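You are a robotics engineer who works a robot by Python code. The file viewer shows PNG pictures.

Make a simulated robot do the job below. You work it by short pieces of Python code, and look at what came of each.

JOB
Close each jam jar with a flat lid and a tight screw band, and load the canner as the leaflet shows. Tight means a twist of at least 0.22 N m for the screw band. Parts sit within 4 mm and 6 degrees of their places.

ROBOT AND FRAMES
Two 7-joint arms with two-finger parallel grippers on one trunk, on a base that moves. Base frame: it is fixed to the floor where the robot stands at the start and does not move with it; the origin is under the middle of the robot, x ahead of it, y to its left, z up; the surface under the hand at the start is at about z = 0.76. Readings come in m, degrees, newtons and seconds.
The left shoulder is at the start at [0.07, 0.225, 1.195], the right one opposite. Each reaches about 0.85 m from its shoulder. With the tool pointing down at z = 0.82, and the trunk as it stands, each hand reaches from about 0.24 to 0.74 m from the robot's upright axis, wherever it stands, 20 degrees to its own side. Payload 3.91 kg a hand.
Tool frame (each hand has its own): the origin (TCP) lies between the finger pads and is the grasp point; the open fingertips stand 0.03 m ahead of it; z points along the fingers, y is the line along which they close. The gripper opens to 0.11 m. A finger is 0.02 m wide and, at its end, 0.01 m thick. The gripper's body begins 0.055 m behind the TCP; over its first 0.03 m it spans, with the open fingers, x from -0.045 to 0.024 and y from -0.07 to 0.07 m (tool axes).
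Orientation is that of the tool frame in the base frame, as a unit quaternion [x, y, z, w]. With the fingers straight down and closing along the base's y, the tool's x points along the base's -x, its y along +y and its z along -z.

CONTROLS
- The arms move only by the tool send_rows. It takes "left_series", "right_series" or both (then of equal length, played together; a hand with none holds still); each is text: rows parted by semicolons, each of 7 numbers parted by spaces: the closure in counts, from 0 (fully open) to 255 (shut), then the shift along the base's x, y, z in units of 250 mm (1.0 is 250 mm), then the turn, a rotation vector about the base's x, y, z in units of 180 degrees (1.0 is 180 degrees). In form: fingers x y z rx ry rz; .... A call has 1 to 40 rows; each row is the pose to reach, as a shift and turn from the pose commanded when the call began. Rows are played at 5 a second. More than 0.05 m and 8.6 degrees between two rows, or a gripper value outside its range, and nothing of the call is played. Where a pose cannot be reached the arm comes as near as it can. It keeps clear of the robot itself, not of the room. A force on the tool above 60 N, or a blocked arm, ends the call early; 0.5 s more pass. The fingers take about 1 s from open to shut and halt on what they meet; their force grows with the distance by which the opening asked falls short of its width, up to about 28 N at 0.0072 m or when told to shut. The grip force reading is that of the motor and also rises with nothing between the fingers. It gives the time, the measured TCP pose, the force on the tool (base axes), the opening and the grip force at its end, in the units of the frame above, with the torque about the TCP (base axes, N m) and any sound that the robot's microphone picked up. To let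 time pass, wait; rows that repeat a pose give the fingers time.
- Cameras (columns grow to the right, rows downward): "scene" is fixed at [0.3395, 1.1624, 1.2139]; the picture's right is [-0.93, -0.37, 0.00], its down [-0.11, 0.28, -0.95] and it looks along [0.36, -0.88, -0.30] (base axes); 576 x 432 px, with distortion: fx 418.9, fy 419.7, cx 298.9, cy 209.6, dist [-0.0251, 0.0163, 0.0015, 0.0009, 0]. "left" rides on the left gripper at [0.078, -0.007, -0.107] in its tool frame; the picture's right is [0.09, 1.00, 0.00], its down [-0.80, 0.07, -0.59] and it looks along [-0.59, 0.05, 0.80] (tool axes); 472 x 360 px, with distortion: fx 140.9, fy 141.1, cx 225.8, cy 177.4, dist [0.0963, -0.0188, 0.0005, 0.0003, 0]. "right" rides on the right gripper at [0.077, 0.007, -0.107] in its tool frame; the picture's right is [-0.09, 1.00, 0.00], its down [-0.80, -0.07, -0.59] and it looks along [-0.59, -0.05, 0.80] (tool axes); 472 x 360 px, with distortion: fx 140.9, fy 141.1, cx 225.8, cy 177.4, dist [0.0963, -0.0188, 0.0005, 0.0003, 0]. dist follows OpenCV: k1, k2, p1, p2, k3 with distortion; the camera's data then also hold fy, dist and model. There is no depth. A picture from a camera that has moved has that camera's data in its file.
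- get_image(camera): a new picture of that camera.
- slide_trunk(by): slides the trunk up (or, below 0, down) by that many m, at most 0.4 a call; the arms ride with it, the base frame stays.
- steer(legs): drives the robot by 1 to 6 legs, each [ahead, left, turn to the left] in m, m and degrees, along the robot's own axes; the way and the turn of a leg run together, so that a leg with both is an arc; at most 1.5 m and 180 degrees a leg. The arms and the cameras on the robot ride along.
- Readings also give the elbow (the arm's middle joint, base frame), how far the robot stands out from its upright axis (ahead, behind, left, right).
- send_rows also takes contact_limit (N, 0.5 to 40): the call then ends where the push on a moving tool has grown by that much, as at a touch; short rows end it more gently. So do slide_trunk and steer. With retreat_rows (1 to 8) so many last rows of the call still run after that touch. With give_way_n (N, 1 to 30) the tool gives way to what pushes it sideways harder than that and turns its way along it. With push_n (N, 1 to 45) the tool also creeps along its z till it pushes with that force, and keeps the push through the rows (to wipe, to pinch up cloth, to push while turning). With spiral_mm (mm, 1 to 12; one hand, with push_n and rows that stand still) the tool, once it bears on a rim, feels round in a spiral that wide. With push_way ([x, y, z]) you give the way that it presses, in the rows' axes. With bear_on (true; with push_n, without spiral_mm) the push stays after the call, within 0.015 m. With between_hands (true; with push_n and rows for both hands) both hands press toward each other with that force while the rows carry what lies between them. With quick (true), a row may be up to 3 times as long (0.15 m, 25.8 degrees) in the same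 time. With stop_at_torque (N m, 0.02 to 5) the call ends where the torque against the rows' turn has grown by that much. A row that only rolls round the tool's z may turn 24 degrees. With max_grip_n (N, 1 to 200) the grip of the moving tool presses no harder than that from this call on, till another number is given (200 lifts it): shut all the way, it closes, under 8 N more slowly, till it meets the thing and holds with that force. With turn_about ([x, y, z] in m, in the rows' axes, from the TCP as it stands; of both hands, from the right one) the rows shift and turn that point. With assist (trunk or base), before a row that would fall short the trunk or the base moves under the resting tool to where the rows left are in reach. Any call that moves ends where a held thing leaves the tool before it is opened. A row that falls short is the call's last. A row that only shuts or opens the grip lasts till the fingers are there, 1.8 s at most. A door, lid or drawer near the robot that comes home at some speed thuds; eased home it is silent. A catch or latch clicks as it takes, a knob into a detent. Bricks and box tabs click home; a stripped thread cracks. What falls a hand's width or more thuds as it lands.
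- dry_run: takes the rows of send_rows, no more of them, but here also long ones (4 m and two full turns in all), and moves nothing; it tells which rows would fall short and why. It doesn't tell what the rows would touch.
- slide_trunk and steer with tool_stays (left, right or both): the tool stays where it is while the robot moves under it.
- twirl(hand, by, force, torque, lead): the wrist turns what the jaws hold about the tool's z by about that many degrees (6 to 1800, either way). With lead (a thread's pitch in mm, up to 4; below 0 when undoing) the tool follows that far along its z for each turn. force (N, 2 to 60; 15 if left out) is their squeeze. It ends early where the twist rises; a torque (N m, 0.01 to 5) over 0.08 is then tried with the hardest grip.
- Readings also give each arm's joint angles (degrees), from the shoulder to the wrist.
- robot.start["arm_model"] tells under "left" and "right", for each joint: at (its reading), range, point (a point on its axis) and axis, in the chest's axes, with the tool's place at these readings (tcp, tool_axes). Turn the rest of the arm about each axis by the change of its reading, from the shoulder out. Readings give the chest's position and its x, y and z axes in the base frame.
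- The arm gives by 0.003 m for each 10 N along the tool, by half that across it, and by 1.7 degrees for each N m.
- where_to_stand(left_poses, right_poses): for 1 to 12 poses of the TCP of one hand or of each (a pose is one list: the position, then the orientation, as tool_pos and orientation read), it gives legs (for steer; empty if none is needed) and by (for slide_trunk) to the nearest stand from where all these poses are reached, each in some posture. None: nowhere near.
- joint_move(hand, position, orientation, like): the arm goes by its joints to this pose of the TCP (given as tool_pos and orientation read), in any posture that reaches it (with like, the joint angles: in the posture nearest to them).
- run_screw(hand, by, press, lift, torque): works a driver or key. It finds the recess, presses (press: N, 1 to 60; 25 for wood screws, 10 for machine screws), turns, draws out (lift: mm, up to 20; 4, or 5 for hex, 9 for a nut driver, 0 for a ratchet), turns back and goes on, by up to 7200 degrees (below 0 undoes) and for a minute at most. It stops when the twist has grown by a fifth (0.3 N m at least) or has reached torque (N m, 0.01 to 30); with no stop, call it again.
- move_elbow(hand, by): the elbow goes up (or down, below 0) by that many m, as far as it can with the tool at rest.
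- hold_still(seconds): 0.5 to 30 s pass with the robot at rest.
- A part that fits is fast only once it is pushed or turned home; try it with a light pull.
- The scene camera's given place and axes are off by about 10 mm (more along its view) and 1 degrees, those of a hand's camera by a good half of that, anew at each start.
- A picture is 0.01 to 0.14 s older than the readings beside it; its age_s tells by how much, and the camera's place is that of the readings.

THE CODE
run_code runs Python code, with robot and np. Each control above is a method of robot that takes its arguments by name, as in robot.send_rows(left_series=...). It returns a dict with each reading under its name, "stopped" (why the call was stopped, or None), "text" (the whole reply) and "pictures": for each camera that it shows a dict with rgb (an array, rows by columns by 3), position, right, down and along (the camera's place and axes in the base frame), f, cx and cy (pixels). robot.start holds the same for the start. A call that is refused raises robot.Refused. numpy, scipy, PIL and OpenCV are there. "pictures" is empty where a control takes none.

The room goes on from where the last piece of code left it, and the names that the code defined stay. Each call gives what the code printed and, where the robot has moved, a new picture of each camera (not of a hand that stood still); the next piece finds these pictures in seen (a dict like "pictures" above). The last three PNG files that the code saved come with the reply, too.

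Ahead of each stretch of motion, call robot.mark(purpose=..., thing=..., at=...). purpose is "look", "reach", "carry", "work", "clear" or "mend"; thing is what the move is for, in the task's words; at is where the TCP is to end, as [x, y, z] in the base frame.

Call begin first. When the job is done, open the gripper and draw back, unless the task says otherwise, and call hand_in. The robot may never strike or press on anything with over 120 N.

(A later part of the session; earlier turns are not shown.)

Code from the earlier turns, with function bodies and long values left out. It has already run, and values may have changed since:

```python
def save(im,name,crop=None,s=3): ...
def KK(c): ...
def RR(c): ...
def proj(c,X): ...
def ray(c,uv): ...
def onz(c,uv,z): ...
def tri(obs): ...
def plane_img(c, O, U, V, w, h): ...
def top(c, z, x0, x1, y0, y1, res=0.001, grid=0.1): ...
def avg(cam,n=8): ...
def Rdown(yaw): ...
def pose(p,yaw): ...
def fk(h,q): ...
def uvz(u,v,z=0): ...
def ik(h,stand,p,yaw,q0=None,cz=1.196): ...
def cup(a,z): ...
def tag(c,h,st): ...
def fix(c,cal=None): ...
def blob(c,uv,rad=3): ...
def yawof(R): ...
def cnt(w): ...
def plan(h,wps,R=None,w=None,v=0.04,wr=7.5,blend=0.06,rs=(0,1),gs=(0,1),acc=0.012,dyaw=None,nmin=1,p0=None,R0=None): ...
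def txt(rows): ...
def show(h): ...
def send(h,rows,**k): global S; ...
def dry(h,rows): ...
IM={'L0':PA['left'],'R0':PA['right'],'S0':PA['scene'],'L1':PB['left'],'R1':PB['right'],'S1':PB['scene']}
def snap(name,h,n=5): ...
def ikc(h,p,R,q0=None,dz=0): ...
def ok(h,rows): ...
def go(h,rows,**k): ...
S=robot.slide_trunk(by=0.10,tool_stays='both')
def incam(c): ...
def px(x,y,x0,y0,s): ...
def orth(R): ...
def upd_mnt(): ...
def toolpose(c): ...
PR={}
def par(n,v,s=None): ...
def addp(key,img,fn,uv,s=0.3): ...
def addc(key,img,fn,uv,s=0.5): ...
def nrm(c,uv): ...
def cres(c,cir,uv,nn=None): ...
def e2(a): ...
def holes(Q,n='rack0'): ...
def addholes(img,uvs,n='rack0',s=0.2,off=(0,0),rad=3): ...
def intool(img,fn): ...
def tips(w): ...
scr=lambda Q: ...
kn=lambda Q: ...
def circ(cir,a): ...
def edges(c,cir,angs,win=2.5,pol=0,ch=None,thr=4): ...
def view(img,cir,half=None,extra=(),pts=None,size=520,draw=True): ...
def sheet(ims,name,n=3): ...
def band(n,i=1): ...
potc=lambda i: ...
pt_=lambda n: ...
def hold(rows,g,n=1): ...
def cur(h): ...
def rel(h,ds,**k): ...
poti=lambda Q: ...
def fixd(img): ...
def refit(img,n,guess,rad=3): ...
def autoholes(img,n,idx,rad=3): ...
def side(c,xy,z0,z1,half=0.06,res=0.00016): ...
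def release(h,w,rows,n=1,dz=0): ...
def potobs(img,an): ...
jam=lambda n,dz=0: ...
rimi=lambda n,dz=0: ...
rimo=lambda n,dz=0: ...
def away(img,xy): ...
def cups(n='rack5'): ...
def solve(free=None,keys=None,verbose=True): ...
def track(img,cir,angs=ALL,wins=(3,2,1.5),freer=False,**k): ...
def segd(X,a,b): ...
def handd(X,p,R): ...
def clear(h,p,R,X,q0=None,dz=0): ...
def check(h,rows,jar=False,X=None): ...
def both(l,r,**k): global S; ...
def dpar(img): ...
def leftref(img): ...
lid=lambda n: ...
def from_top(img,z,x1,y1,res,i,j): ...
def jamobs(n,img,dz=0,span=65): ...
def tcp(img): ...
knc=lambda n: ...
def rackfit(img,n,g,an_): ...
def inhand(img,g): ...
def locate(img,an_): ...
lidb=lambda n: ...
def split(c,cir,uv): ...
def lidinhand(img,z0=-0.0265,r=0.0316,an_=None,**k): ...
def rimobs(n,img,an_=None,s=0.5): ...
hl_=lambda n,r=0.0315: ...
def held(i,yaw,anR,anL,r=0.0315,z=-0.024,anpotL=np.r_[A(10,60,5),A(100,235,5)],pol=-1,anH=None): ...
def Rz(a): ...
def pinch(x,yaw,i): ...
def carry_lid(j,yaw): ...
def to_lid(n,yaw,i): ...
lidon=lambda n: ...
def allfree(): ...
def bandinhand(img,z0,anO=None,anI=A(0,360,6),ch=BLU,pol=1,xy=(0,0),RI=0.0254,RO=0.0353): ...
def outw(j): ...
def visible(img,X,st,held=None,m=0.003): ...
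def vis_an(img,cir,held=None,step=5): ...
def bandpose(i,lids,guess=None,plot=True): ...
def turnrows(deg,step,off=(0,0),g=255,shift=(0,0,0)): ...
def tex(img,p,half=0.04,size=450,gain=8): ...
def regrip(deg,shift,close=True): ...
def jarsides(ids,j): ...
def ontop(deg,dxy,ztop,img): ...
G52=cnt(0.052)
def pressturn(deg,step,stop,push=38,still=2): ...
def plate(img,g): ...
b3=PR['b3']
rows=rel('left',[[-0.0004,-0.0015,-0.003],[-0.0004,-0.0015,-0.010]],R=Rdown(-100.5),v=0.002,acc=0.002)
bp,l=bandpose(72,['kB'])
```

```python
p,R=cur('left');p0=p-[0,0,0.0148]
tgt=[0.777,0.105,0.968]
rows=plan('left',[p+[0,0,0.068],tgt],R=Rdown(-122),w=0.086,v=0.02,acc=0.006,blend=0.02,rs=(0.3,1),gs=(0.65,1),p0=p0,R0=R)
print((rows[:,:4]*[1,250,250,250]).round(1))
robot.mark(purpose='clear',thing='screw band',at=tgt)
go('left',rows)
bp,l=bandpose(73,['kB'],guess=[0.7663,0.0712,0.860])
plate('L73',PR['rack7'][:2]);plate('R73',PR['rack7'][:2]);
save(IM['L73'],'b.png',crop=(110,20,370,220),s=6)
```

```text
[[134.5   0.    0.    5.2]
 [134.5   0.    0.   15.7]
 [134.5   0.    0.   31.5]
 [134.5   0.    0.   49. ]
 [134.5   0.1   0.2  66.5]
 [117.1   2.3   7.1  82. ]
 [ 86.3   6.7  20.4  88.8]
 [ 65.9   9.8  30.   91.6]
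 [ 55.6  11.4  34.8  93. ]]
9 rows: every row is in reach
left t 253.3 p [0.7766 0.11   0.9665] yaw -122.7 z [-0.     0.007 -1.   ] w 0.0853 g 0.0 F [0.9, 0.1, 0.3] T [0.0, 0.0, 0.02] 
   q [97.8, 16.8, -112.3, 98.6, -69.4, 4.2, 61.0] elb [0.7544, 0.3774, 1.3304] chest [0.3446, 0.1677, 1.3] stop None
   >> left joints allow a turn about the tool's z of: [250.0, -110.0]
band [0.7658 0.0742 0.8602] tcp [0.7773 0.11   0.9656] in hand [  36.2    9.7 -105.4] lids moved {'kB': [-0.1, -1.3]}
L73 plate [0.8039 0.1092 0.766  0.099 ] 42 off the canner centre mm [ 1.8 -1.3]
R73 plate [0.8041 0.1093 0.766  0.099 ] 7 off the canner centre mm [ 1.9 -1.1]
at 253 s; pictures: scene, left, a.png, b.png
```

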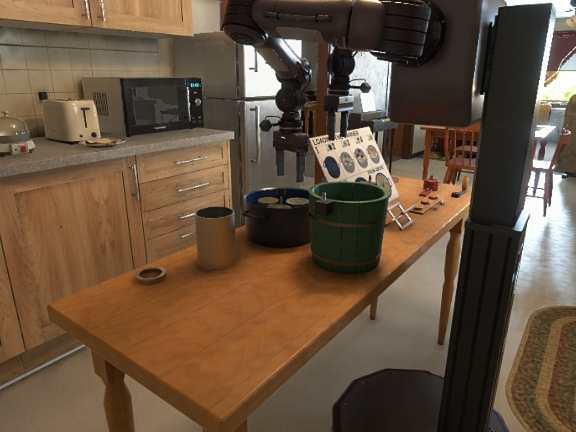

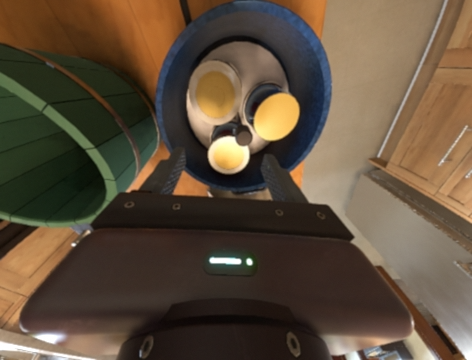

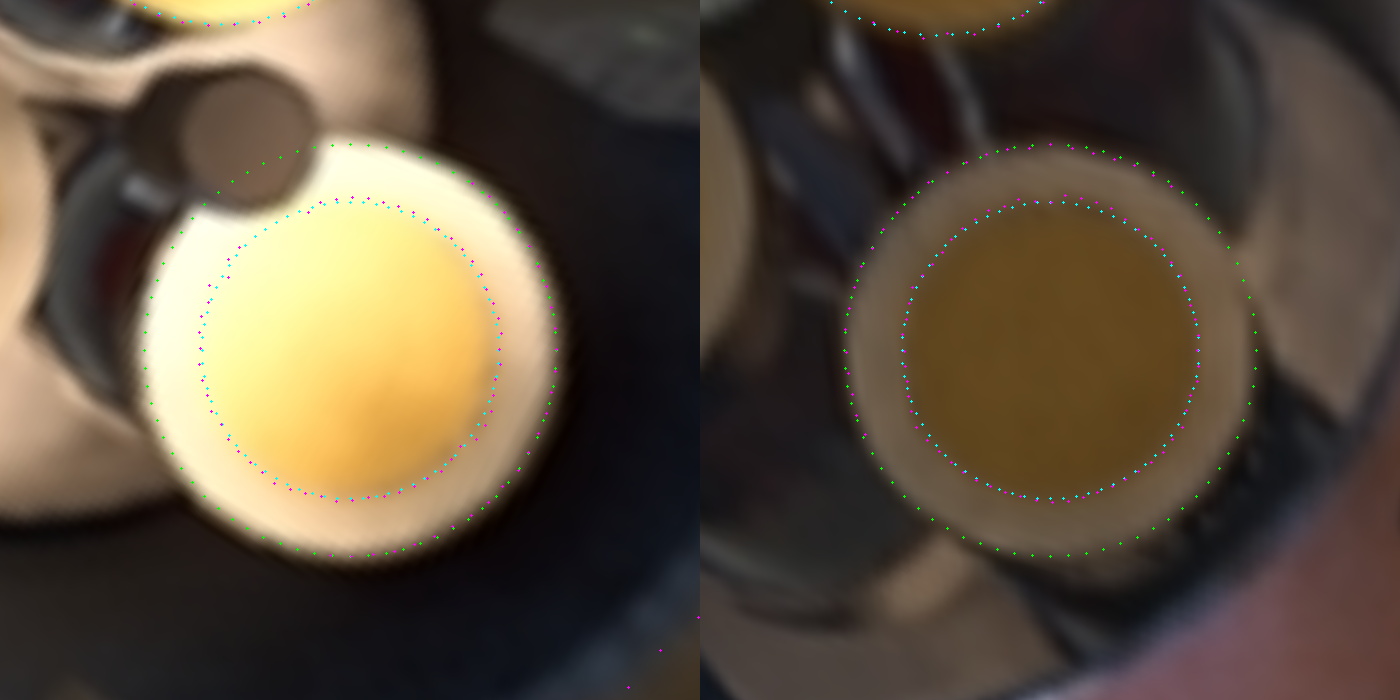

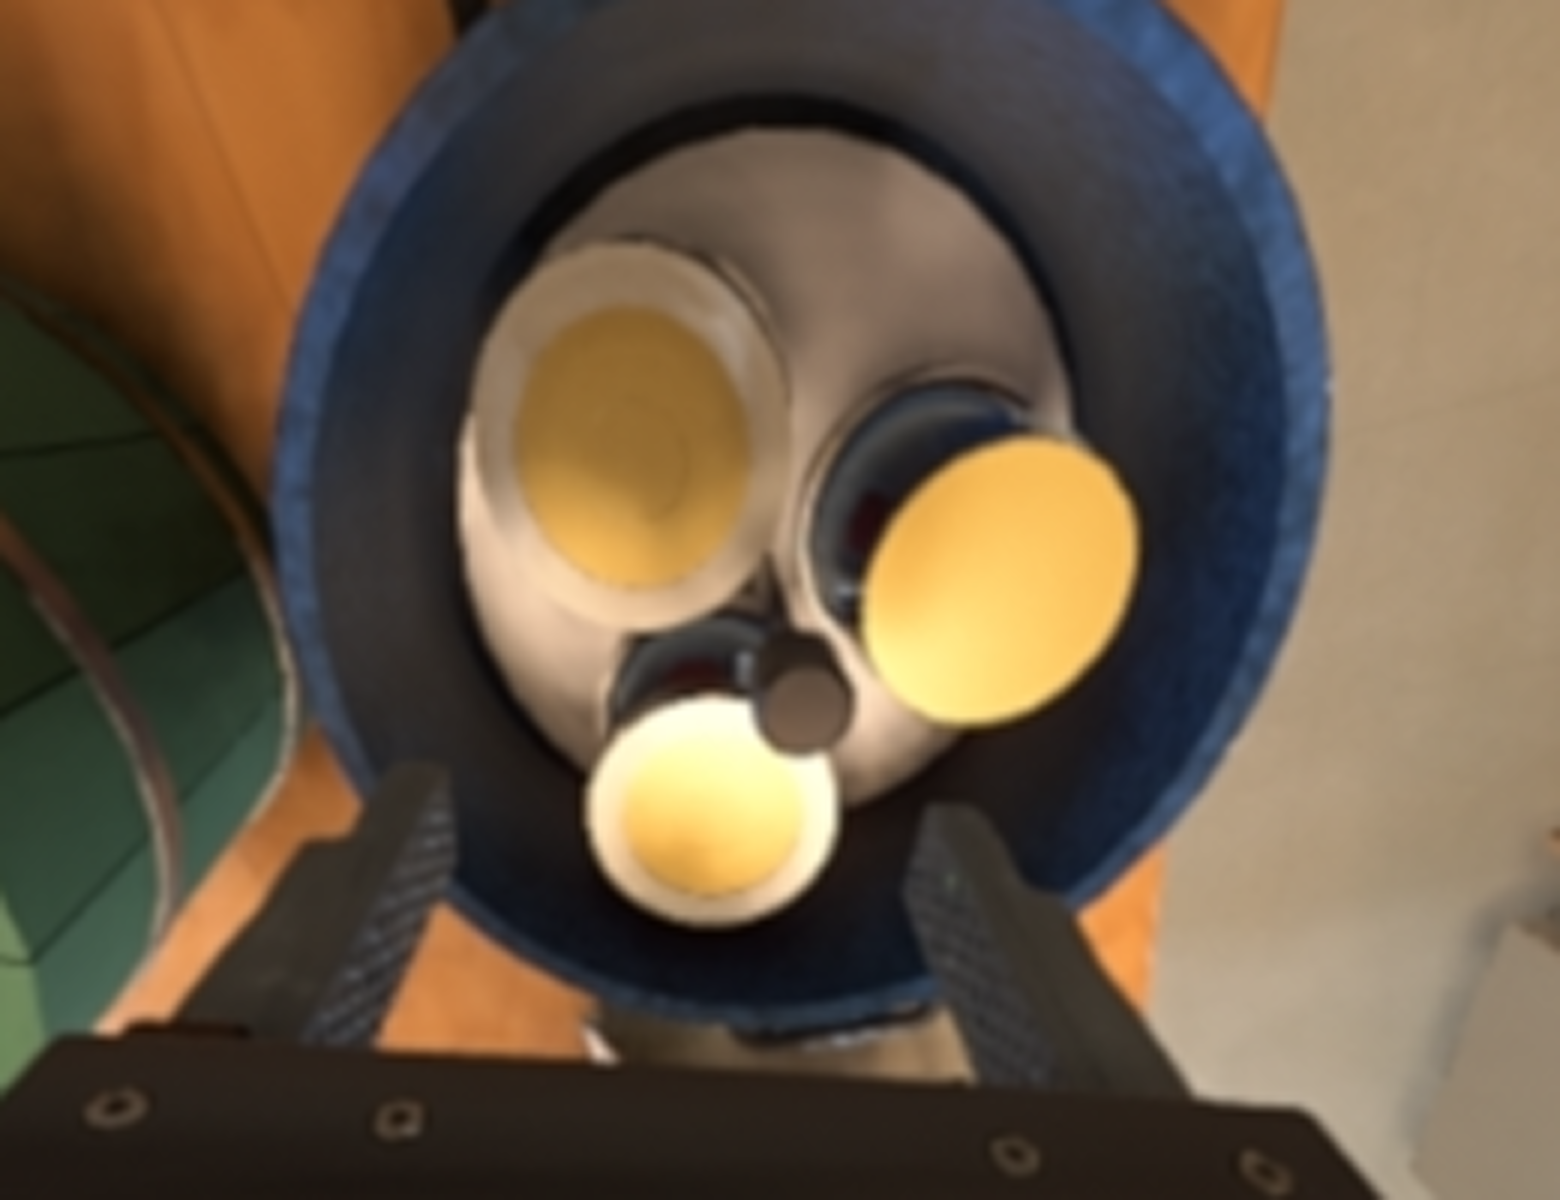

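```python
tgt=[b3[0],b3[1],0.815]
rows=plan('left',[[0.85,0.25,0.985],[0.965,0.468,0.965],[b3[0],b3[1],0.87],tgt],R=Rdown(-122),w=0.086,v=0.036,acc=0.008,blend=0.07)
assert check('left',rows)>0.025;print(len(rows))
robot.mark(purpose='reach',thing='screw band',at=[b3[0],b3[1],0.792])
go('left',rows)
snap('L74','left',8);dpar('L74');p,R=cur('left');z=p[2]
yw=yawof(R);g=Rz(-yw).apply(np.r_[b3,0.7723]-p);print(g)
x,v_=bandinhand('L74',0.7723-z,xy=g[:2]);sheet([v_],'a.png')
```

```text
clearance {'hand': (0.049, 10), 'flange': (0.082, 18), 'j6': (0.114, 18), 'fore': (0.146, 18)}
19
19 rows: every row is in reach
left t 258.2 p [0.9784 0.4889 0.8131] yaw -121.8 z [-0.004  0.002 -1.   ] w 0.0853 g 0.1 F [0.2, 0.5, -0.5] T [0.01, 0.02, 0.04] 
   q [77.1, 39.0, -124.1, 43.2, -51.5, 21.3, -4.2] elb [0.7264, 0.4949, 1.2323] chest [0.3457, 0.1699, 1.2994] stop None
   >> left joints allow a turn about the tool's z of: [180.0, -210.0]
[ 0.00188574 -0.0005483  -0.0408    ]
L74 band in hand mm [  1.47  -0.1  -39.92] rms 0.17 60 21 at z0 [  1.78  -0.07 -40.8   25.44]
at 258 s; pictures: scene, left, a.png
```

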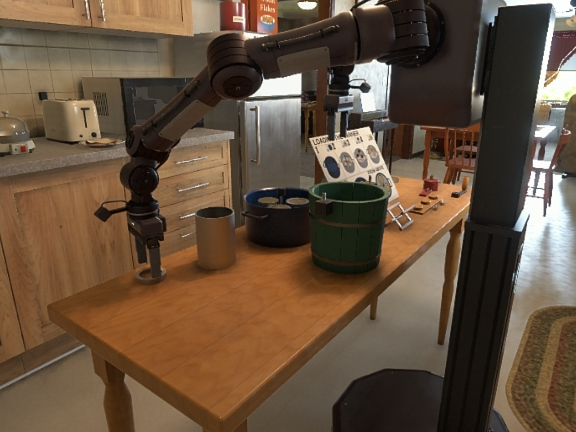

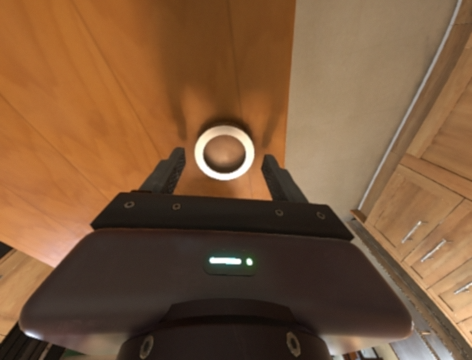

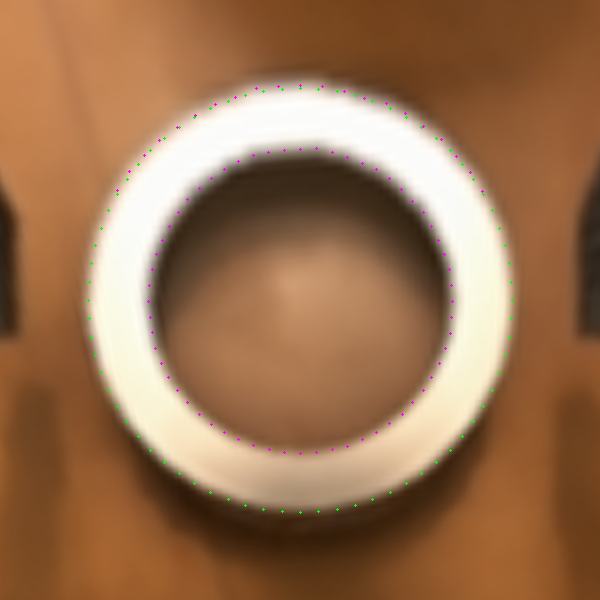

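```python
d=Rz(yw).apply([0.0015,0.0,0]);d[2]=0.792-z
rows=rel('left',[d],R=Rdown(yw),v=0.008,acc=0.004)
go('left',hold(rows,255))
snap('L75','left',8);dpar('L75');p,R=cur('left')
x,v_=bandinhand('L75',0.7723-p[2]);sheet([v_],'a.png')
```

```text
5 rows: every row is in reach
left t 260.6 p [0.9768 0.4872 0.7924] yaw -121.7 z [ 0.001 -0.008 -1.   ] w 0.0685 g 28.1 F [-0.4, -0.3, 0.0] T [-0.04, -0.01, 0.01] 
   q [73.5, 36.8, -123.8, 38.9, -48.9, 22.7, -4.2] elb [0.7245, 0.4848, 1.2141] chest [0.3457, 0.1698, 1.2994] stop None
   >> left joints allow a turn about the tool's z of: [180.0, -220.0]
L75 band in hand mm [ -1.73  -0.16 -17.91] rms 0.14 52 21 at z0 [ -0.58  -0.06 -20.1   25.78]
at 261 s; pictures: scene, left, a.png
```

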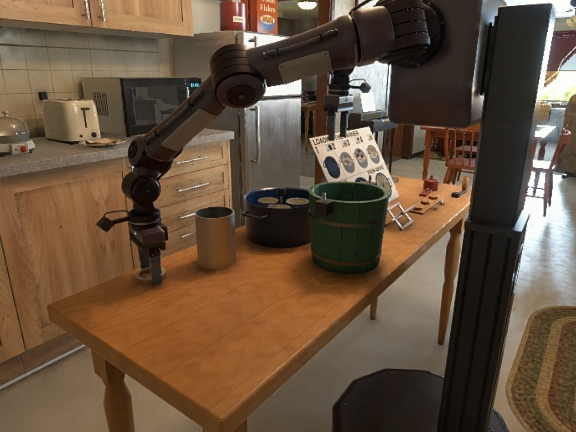

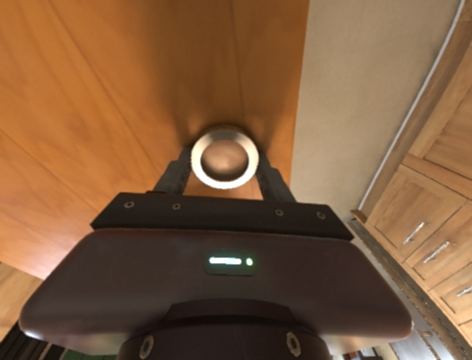

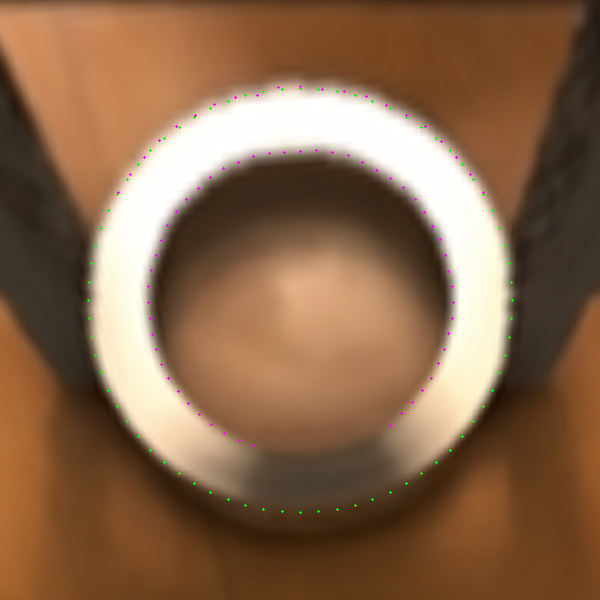

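```python
bi=np.array([-0.001,0,-0.0193])
PR['kB']=np.array([0.8534,0.0954]);J=PR['kB'].copy();o=outw('jBk')
T=J-Rz(-144).apply(bi)[:2]
wp=[[p[0],p[1],0.87],[0.968,0.47,0.972],[0.91,0.28,0.985],[*(T+0.008*o),0.975],[*(T+0.006*o),0.925],[*(T+0.001*o),0.9045]]
rows=plan('left',wp,R=Rdown(-144),v=0.03,acc=0.004,blend=[0.03,0.06,0.07,0.035,0.01])
assert check('left',rows)>0.03;print(len(rows))
robot.mark(purpose='carry',thing='screw band',at=[*T,0.883])
go('left',rows)
bp,l=bandpose(76,['kB']);print(l)
```

```text
clearance {'hand': (0.056, 11), 'flange': (0.079, 0), 'j6': (0.103, 0), 'fore': (0.131, 0)}
28
28 rows: every row is in reach
left t 267.1 p [0.8525 0.0939 0.9061] yaw -143.9 z [ 0.001  0.004 -1.   ] w 0.0685 g 27.4 F [0.3, 1.1, 0.5] T [-0.01, 0.02, 0.0] 
   q [91.0, 9.0, -117.8, 74.5, -63.6, 7.8, 25.9] elb [0.7543, 0.3384, 1.2962] chest [0.3439, 0.1664, 1.2989] stop None
   >> left joints allow a turn about the tool's z of: [210.0, -160.0]
band [0.8535 0.0943 0.8873] tcp [0.8529 0.0937 0.9063] in hand [ -0.9  -0.2 -19. ] lids moved {'kB': [-0.6, -0.6]}
{'kB': array([0.85277391, 0.09481474])}
at 267 s; pictures: scene, left, a.png
```

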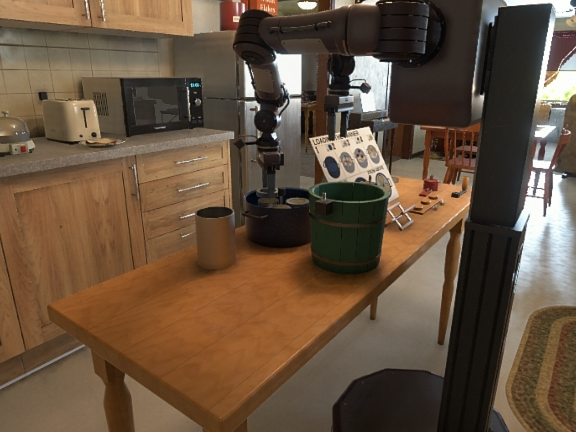

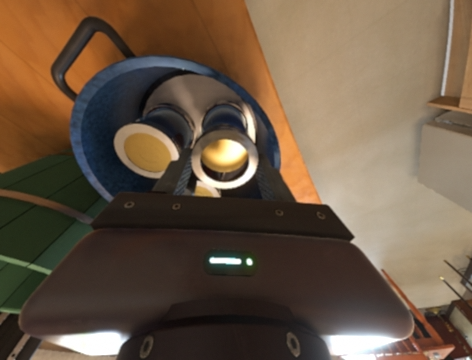

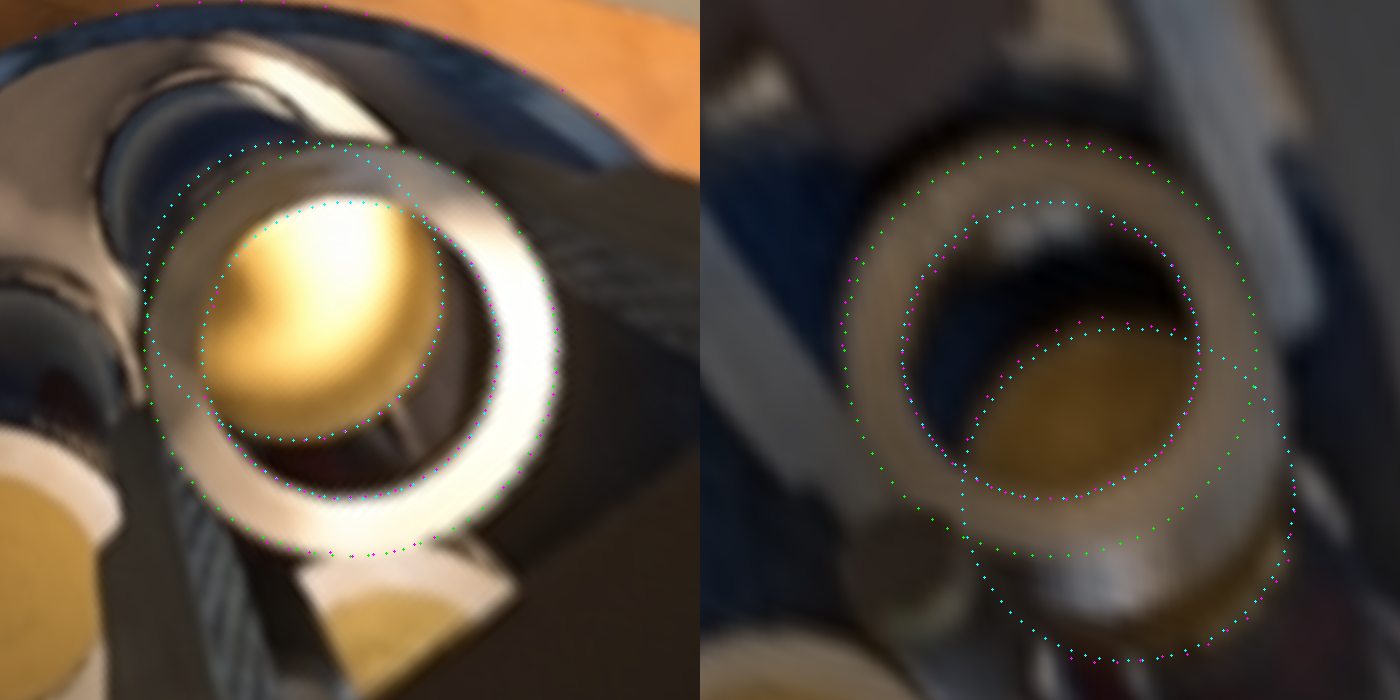

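```python
rows=rel('left',[[-0.0005,0.0007,-0.008],[-0.0005,0.0007,-0.0255]],R=Rdown(-144),v=0.002,acc=0.002)
go('left',rows,contact_limit=3)
bp,l=bandpose(77,[])
```

```text
13 rows: every row is in reach
left t 270.2 p [0.8524 0.0954 0.8825] yaw -144.0 z [ 0.001  0.004 -1.   ] w 0.0685 g 27.9 F [-0.7, 0.3, -1.3] T [-0.03, -0.01, -0.03] 
   q [88.3, 8.1, -118.8, 72.2, -61.8, 6.6, 24.9] elb [0.7546, 0.3327, 1.2823] chest [0.344, 0.1664, 1.2988] stop stopped in row 13 (left hand): the force on the tool changed by as much as was asked; the commanded pose now lies on the row's line, as far along as the tool got
   >> left joints allow a turn about the tool's z of: [210.0, -160.0]
   >> stopped in row 13 (left hand): the force on the tool changed by as much as was asked; the commanded pose now lies on the row's line, as far along as the tool got
band [0.8535 0.0957 0.8652] tcp [0.8523 0.0945 0.8828] in hand [ -1.7  -0.3 -17.6] lids moved {}
at 270 s; pictures: scene, left, a.png
```

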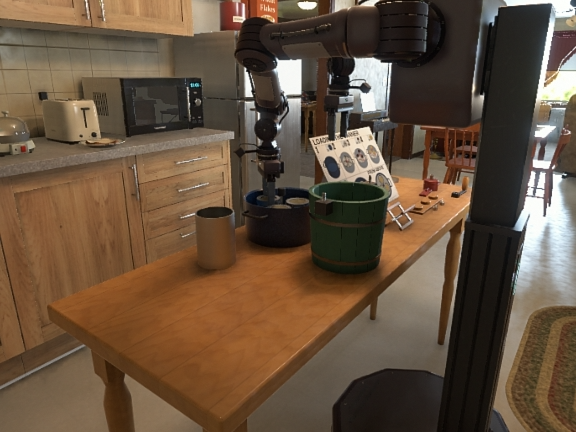

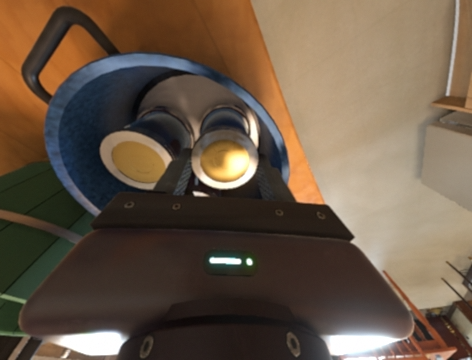

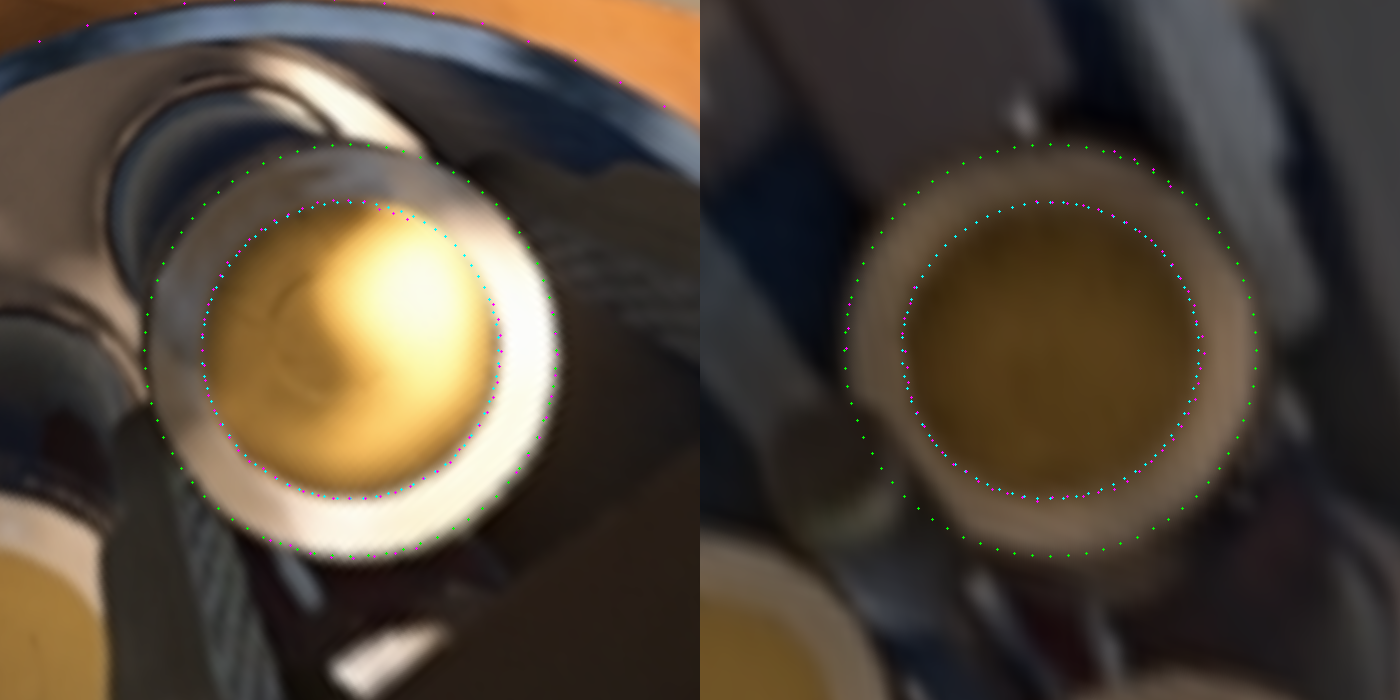

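```python
bi=np.array([-0.0014,-0.0002,-0.018])
off=Rz(-144).apply(bi)[:2]
rows=turnrows(-102,8.5,off,shift=(-0.0003,0,0))
assert check('left',rows)>0.018
robot.mark(purpose='work',thing='screw band',at=[0.853,0.0955,0.879])
go('left',rows,push_n=5,stop_at_torque=0.2)
bp,l=bandpose(78,[])
```

```text
clearance {'hand': (0.092, 11), 'flange': (0.138, 0), 'j6': (0.138, 1), 'fore': (0.163, 6)}
12 rows: every row is in reach
left t 273.1 p [0.8525 0.0974 0.8811] yaw 113.8 z [-0.004 -0.001 -1.   ] w 0.0685 g 27.5 F [-0.7, -0.4, 4.6] T [-0.06, 0.0, 0.04] 
   q [99.5, 0.9, -139.1, 77.0, -43.0, 19.1, -63.3] elb [0.7485, 0.3019, 1.3307] chest [0.3436, 0.1662, 1.2989] stop None
   >> left joints allow a turn about the tool's z of: [110.0, -270.0]
band [0.8532 0.0955 0.8636] tcp [0.8525 0.0972 0.8812] in hand [ -1.9  -0.  -17.6] lids moved {}
at 273 s; pictures: scene, left, a.png
```

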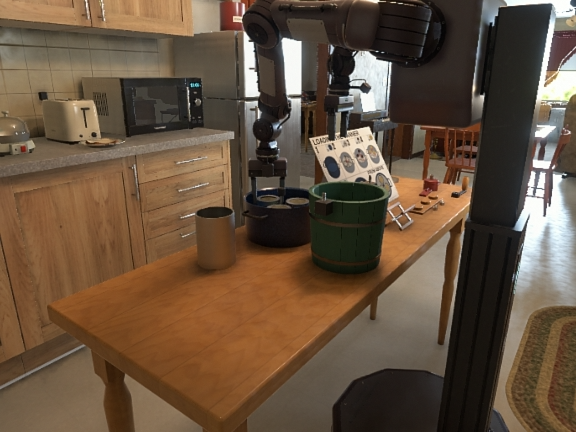

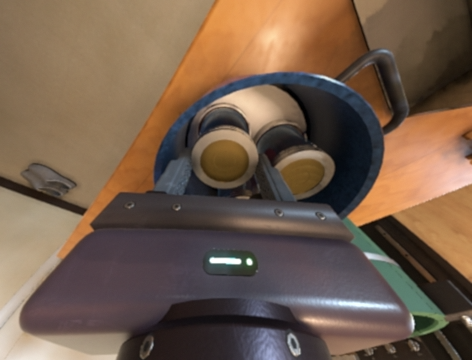

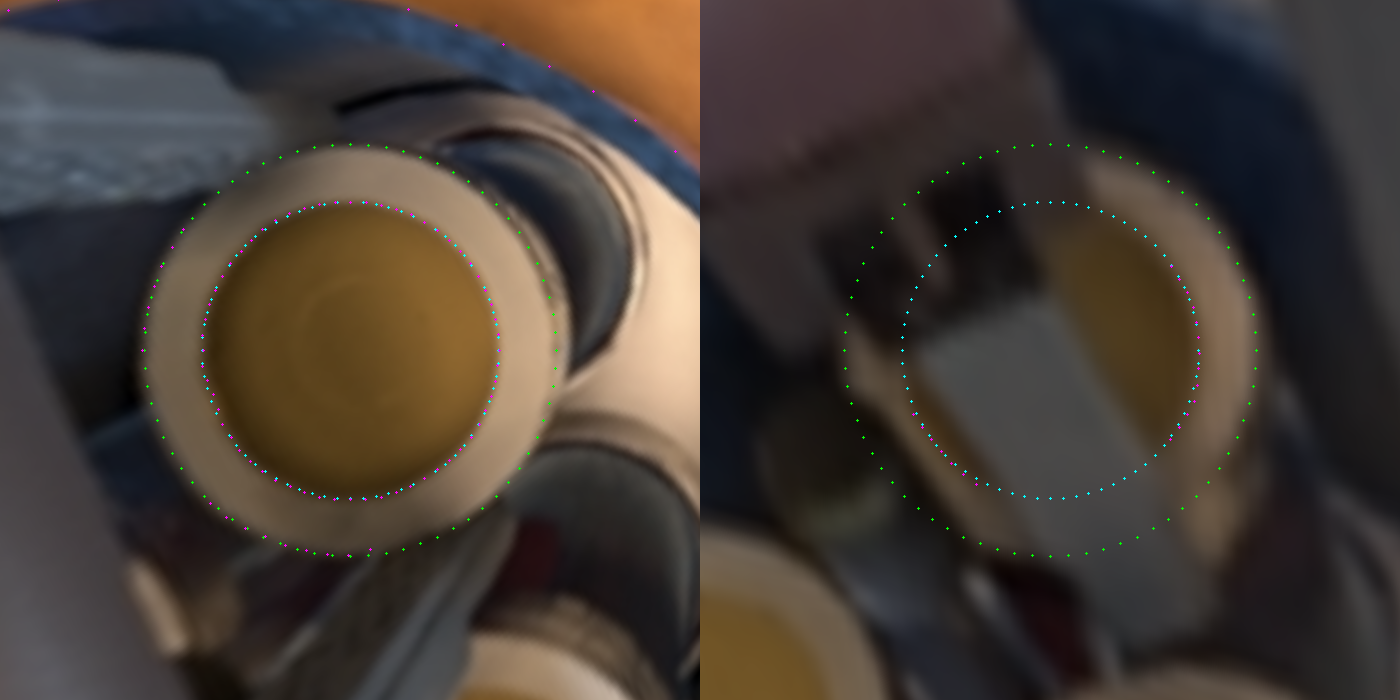

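```python
CB=np.array([0.8533,0.0957])
def stroke(i,dz,push=6):
    global bp,bi
    d=np.clip((bp-tcp('L%d'%(i-1)))[:2]*0.8,-0.0015,0.0015)
    regrip(102,[*d,dz])
    assert S['stopped'] is None and S['left_width']>0.066
    bp,l=bandpose(i,[],guess=bp,plot=False)
    off=(bp-tcp('L%d'%i));bi=Rz(144).apply(off);assert np.linalg.norm(off[:2])<0.0025 and -0.0225<off[2]<-0.015
    go('left',turnrows(-102,8.5,off[:2],shift=(*np.clip((CB-bp[:2])*0.6,-0.001,0.001),0)),push_n=push,stop_at_torque=0.2)
    bp,l=bandpose(i+1,[])
stroke(79,0.0008)
```

```text
8 rows: every row is in reach
left t 276.0 p [0.8535 0.0955 0.882 ] yaw -144.3 z [-0.001  0.004 -1.   ] w 0.0692 g 27.9 F [-0.8, 0.6, 2.3] T [-0.02, 0.02, -0.04] 
   q [83.0, 10.5, -109.3, 70.0, -68.4, 0.2, 19.2] elb [0.7544, 0.3434, 1.2504] chest [0.3442, 0.1669, 1.2971] stop None
   >> left joints allow a turn about the tool's z of: [210.0, -160.0]
band [0.8532 0.0957 0.8643] tcp [0.8534 0.0956 0.8824] in hand [  0.1  -0.2 -18. ] lids moved {}
12 rows: every row is in reach
left t 278.8 p [0.8536 0.0958 0.8802] yaw 114.0 z [ 0.003 -0.002 -1.   ] w 0.0692 g 28.2 F [0.0, 0.1, 5.7] T [-0.01, -0.07, 0.06] 
   q [94.1, 5.2, -128.8, 74.5, -53.2, 13.3, -70.9] elb [0.7525, 0.3204, 1.3059] chest [0.3438, 0.1668, 1.2971] stop None
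   >> left joints allow a turn about the tool's z of: [110.0, -270.0]
band [0.8536 0.0956 0.8625] tcp [0.8535 0.0956 0.8806] in hand [ -0.1  -0.1 -18.1] lids moved {}
at 279 s; pictures: scene, a.png
```

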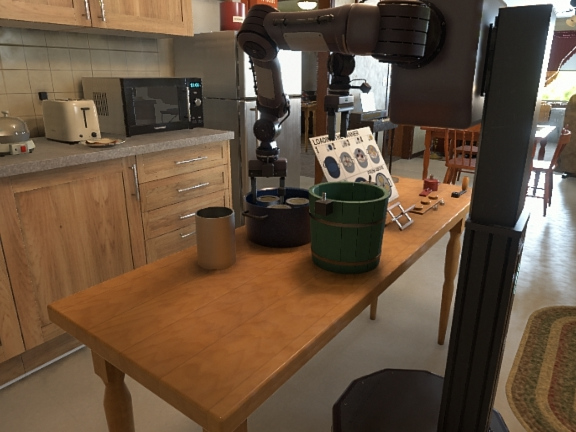

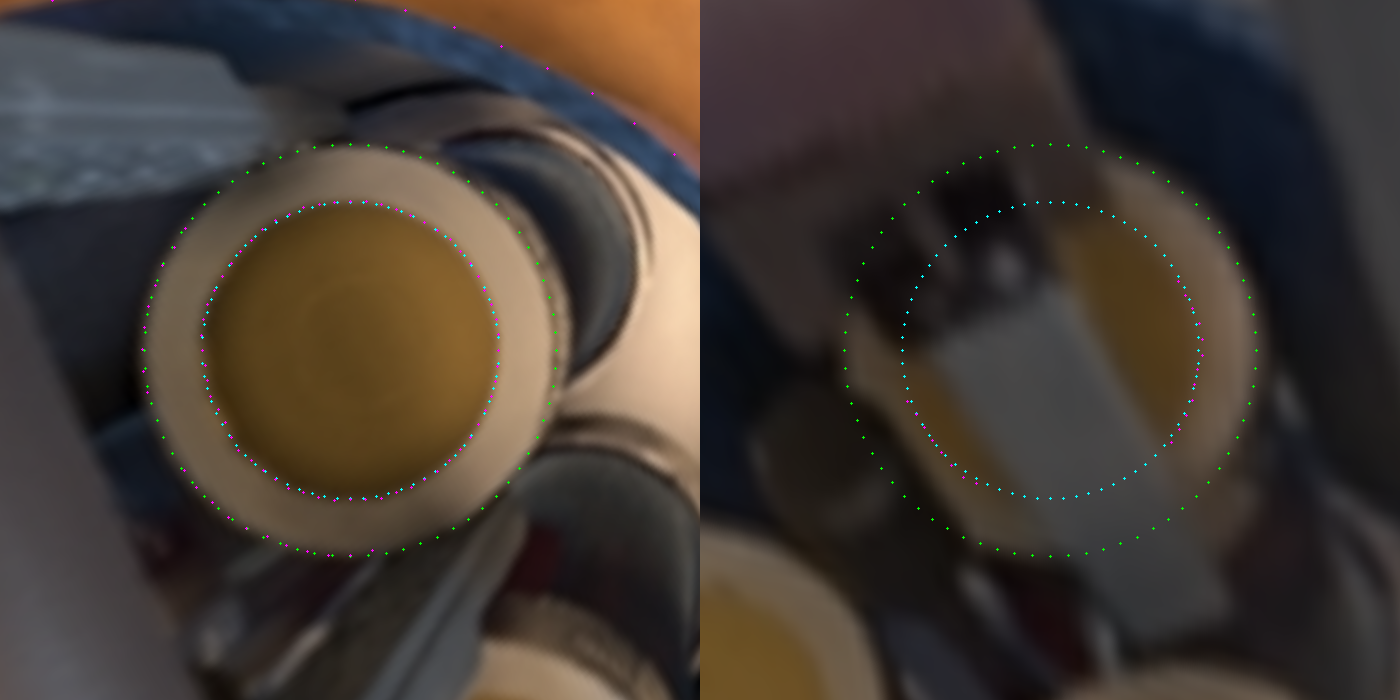

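```python
stroke(81,0.0003)
assert S['stopped'] is None
stroke(83,0.0)
```

```text
8 rows: every row is in reach
left t 281.7 p [0.8526 0.0957 0.8794] yaw -144.1 z [ 0.004 -0.001 -1.   ] w 0.0686 g 28.4 F [-1.1, 0.6, -0.5] T [-0.04, 0.02, 0.0] 
   q [80.1, 11.3, -105.5, 69.3, -70.0, -3.5, 17.3] elb [0.7495, 0.3497, 1.2429] chest [0.3449, 0.168, 1.302] stop None
   >> left joints allow a turn about the tool's z of: [210.0, -160.0]
band [0.8533 0.0961 0.8632] tcp [0.8532 0.0961 0.88  ] in hand [ -0.1   0.  -16.8] lids moved {}
12 rows: every row is in reach
left t 284.6 p [0.8536 0.0952 0.88  ] yaw 113.6 z [-0.004 -0.002 -1.   ] w 0.0686 g 28.1 F [-1.9, -0.1, 7.4] T [0.06, -0.03, 0.02] 
   q [91.1, 6.1, -125.1, 72.4, -56.3, 11.1, -74.4] elb [0.7564, 0.3231, 1.2933] chest [0.3433, 0.1664, 1.3002] stop None
   >> left joints allow a turn about the tool's z of: [110.0, -270.0]
band [0.8535 0.0945 0.862 ] tcp [0.8534 0.0946 0.8789] in hand [ -0.   -0.  -16.9] lids moved {}
8 rows: every row is in reach
left t 287.7 p [0.8533 0.0962 0.8786] yaw -144.1 z [ 0.     0.003 -1.   ] w 0.0693 g 27.5 F [-1.2, 0.6, 0.1] T [0.08, 0.07, -0.01] 
   q [78.8, 11.3, -103.4, 68.2, -71.5, -4.8, 16.1] elb [0.7511, 0.3487, 1.2378] chest [0.3448, 0.1679, 1.3008] stop None
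   >> left joints allow a turn about the tool's z of: [210.0, -160.0]
band [0.8539 0.0965 0.8626] tcp [0.8532 0.0961 0.8795] in hand [ -0.8  -0.  -17. ] lids moved {}
12 rows: every row is in reach
left t 290.6 p [0.8538 0.097  0.8779] yaw 114.1 z [ 0.003 -0.002 -1.   ] w 0.0693 g 28.3 F [-0.6, 1.0, 6.3] T [0.1, -0.17, 0.06] 
   q [89.6, 7.2, -122.6, 72.3, -58.2, 8.8, -75.5] elb [0.7562, 0.331, 1.2895] chest [0.343, 0.1677, 1.2998] stop None
   >> left joints allow a turn about the tool's z of: [110.0, -270.0]
band [0.8544 0.0953 0.8609] tcp [0.8538 0.0961 0.8779] in hand [ -0.9  -0.2 -17. ] lids moved {}
at 291 s; pictures: scene, a.png
```

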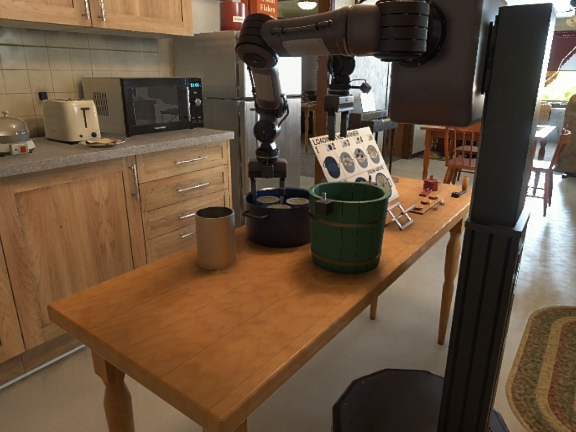

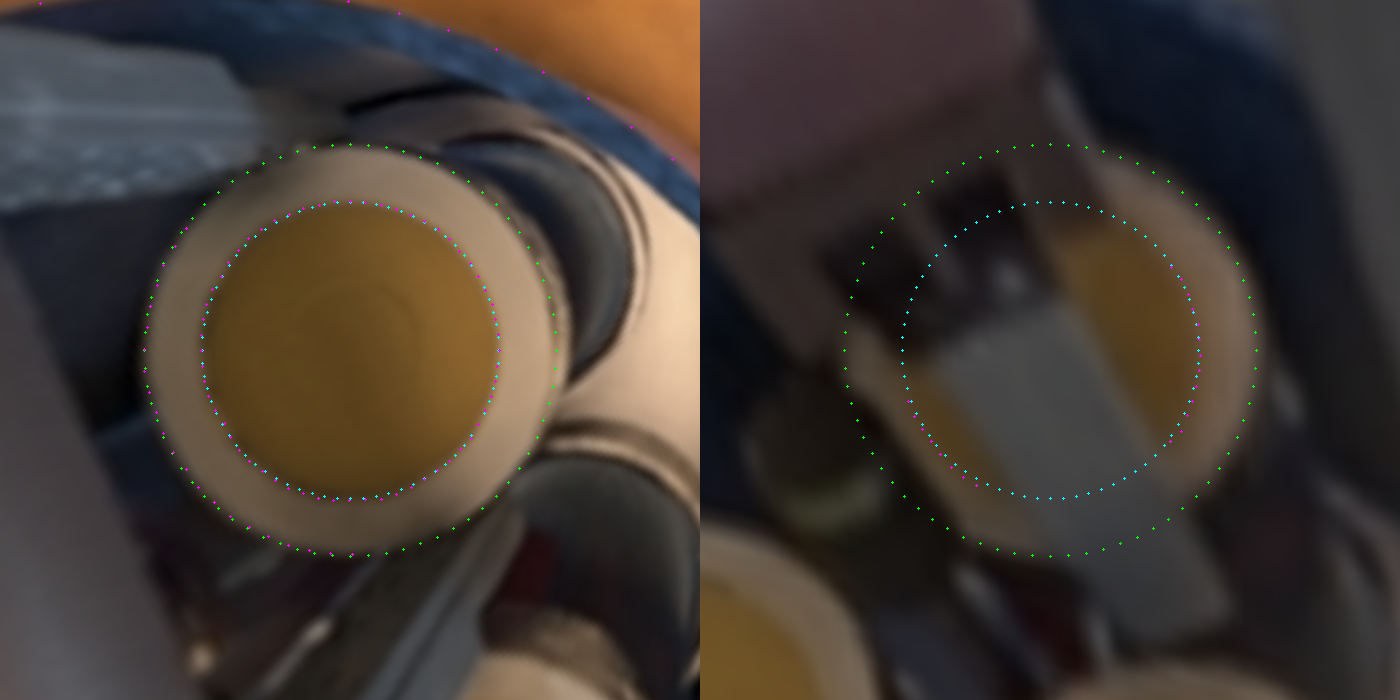

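```python
CB=np.array([0.8528,0.0960])
stroke(85,0.001,push=8)
```

```text
8 rows: every row is in reach
left t 293.4 p [0.8537 0.0965 0.8783] yaw -144.0 z [ 0.001 -0.003 -1.   ] w 0.0683 g 27.8 F [1.1, 1.7, 2.2] T [-0.05, -0.01, 0.02] 
   q [78.3, 11.9, -102.1, 68.6, -71.9, -5.7, 15.7] elb [0.7474, 0.3521, 1.2315] chest [0.3437, 0.1679, 1.2972] stop None
   >> left joints allow a turn about the tool's z of: [210.0, -160.0]
band [0.8537 0.0966 0.8612] tcp [0.8534 0.0964 0.8789] in hand [ -0.3   0.1 -17.7] lids moved {}
12 rows: every row is in reach
left t 296.3 p [0.8532 0.0958 0.8778] yaw 114.1 z [-0.001 -0.005 -1.   ] w 0.0683 g 27.8 F [-0.4, 0.5, 9.6] T [0.01, 0.03, 0.04] 
   q [89.1, 7.7, -121.2, 72.1, -59.2, 8.3, -76.3] elb [0.7555, 0.3323, 1.2799] chest [0.3433, 0.1672, 1.2985] stop None
   >> left joints allow a turn about the tool's z of: [110.0, -270.0]
band [0.8536 0.0943 0.8604] tcp [0.8533 0.095  0.8778] in hand [ -0.8  -0.  -17.4] lids moved {}
at 296 s; pictures: scene, a.png
```

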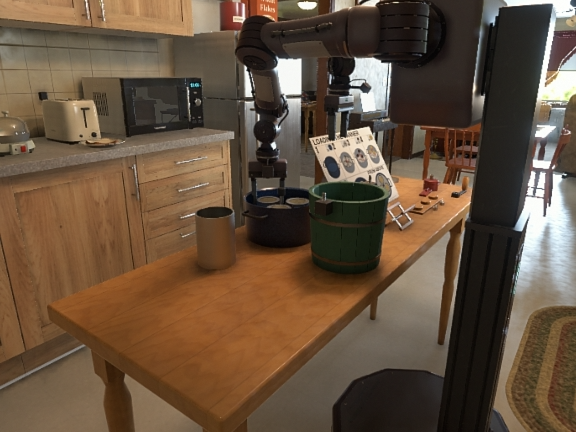

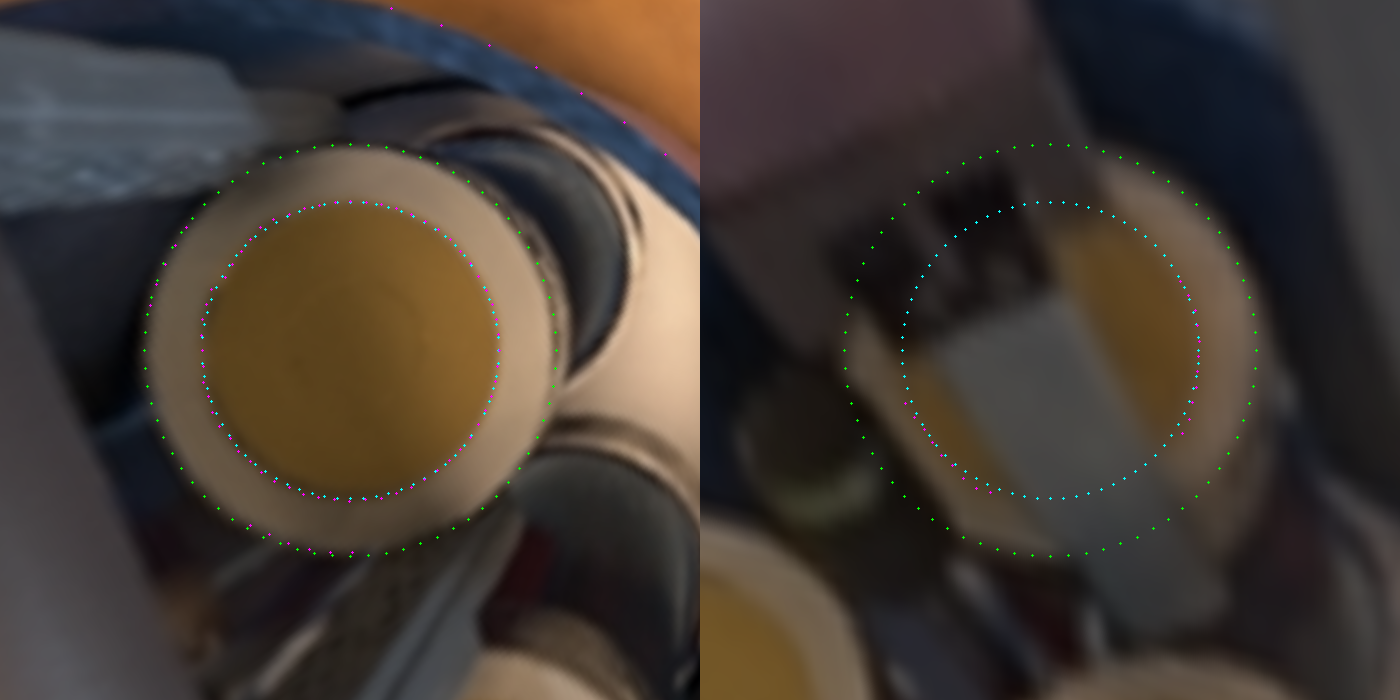

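```python
d=np.clip((bp-tcp('L86'))[:2]*0.8,-0.0015,0.0015)+[0,-0.0005]
ontop(93,d,0.8603,'L86')
bp,l=bandpose(87,[],guess=bp)
print(bp-tcp('L87'));plate('L87',PR['rack7'][:2]);plate('L86',PR['rack7'][:2]);
```

```text
14 rows: every row is in reach
left t 299.7 p [0.852  0.0944 0.8976] yaw -153.0 z [ 0.005  0.002 -1.   ] w 0.0522 g 0.1 F [0.2, -0.9, 0.5] T [-0.01, 0.02, -0.01] 
   q [80.9, 12.0, -102.6, 70.8, -73.4, -4.2, 8.8] elb [0.7507, 0.3549, 1.2468] chest [0.3455, 0.1669, 1.2984] stop None
   >> left joints allow a turn about the tool's z of: [210.0, -170.0]
band [0.853  0.095  0.8602] tcp [0.8528 0.0947 0.898 ] in hand [ -0.3  -0.2 -37.8] lids moved {}
[ 0.00014948  0.0003067  -0.03784289]
L87 plate [0.804  0.1091 0.766  0.099 ] 17 off the canner centre mm [ 1.9 -1.4]
L86 plate [0.8045 0.1094 0.766  0.099 ] 14 off the canner centre mm [ 2.4 -1.1]
at 300 s; pictures: scene, left, a.png
```

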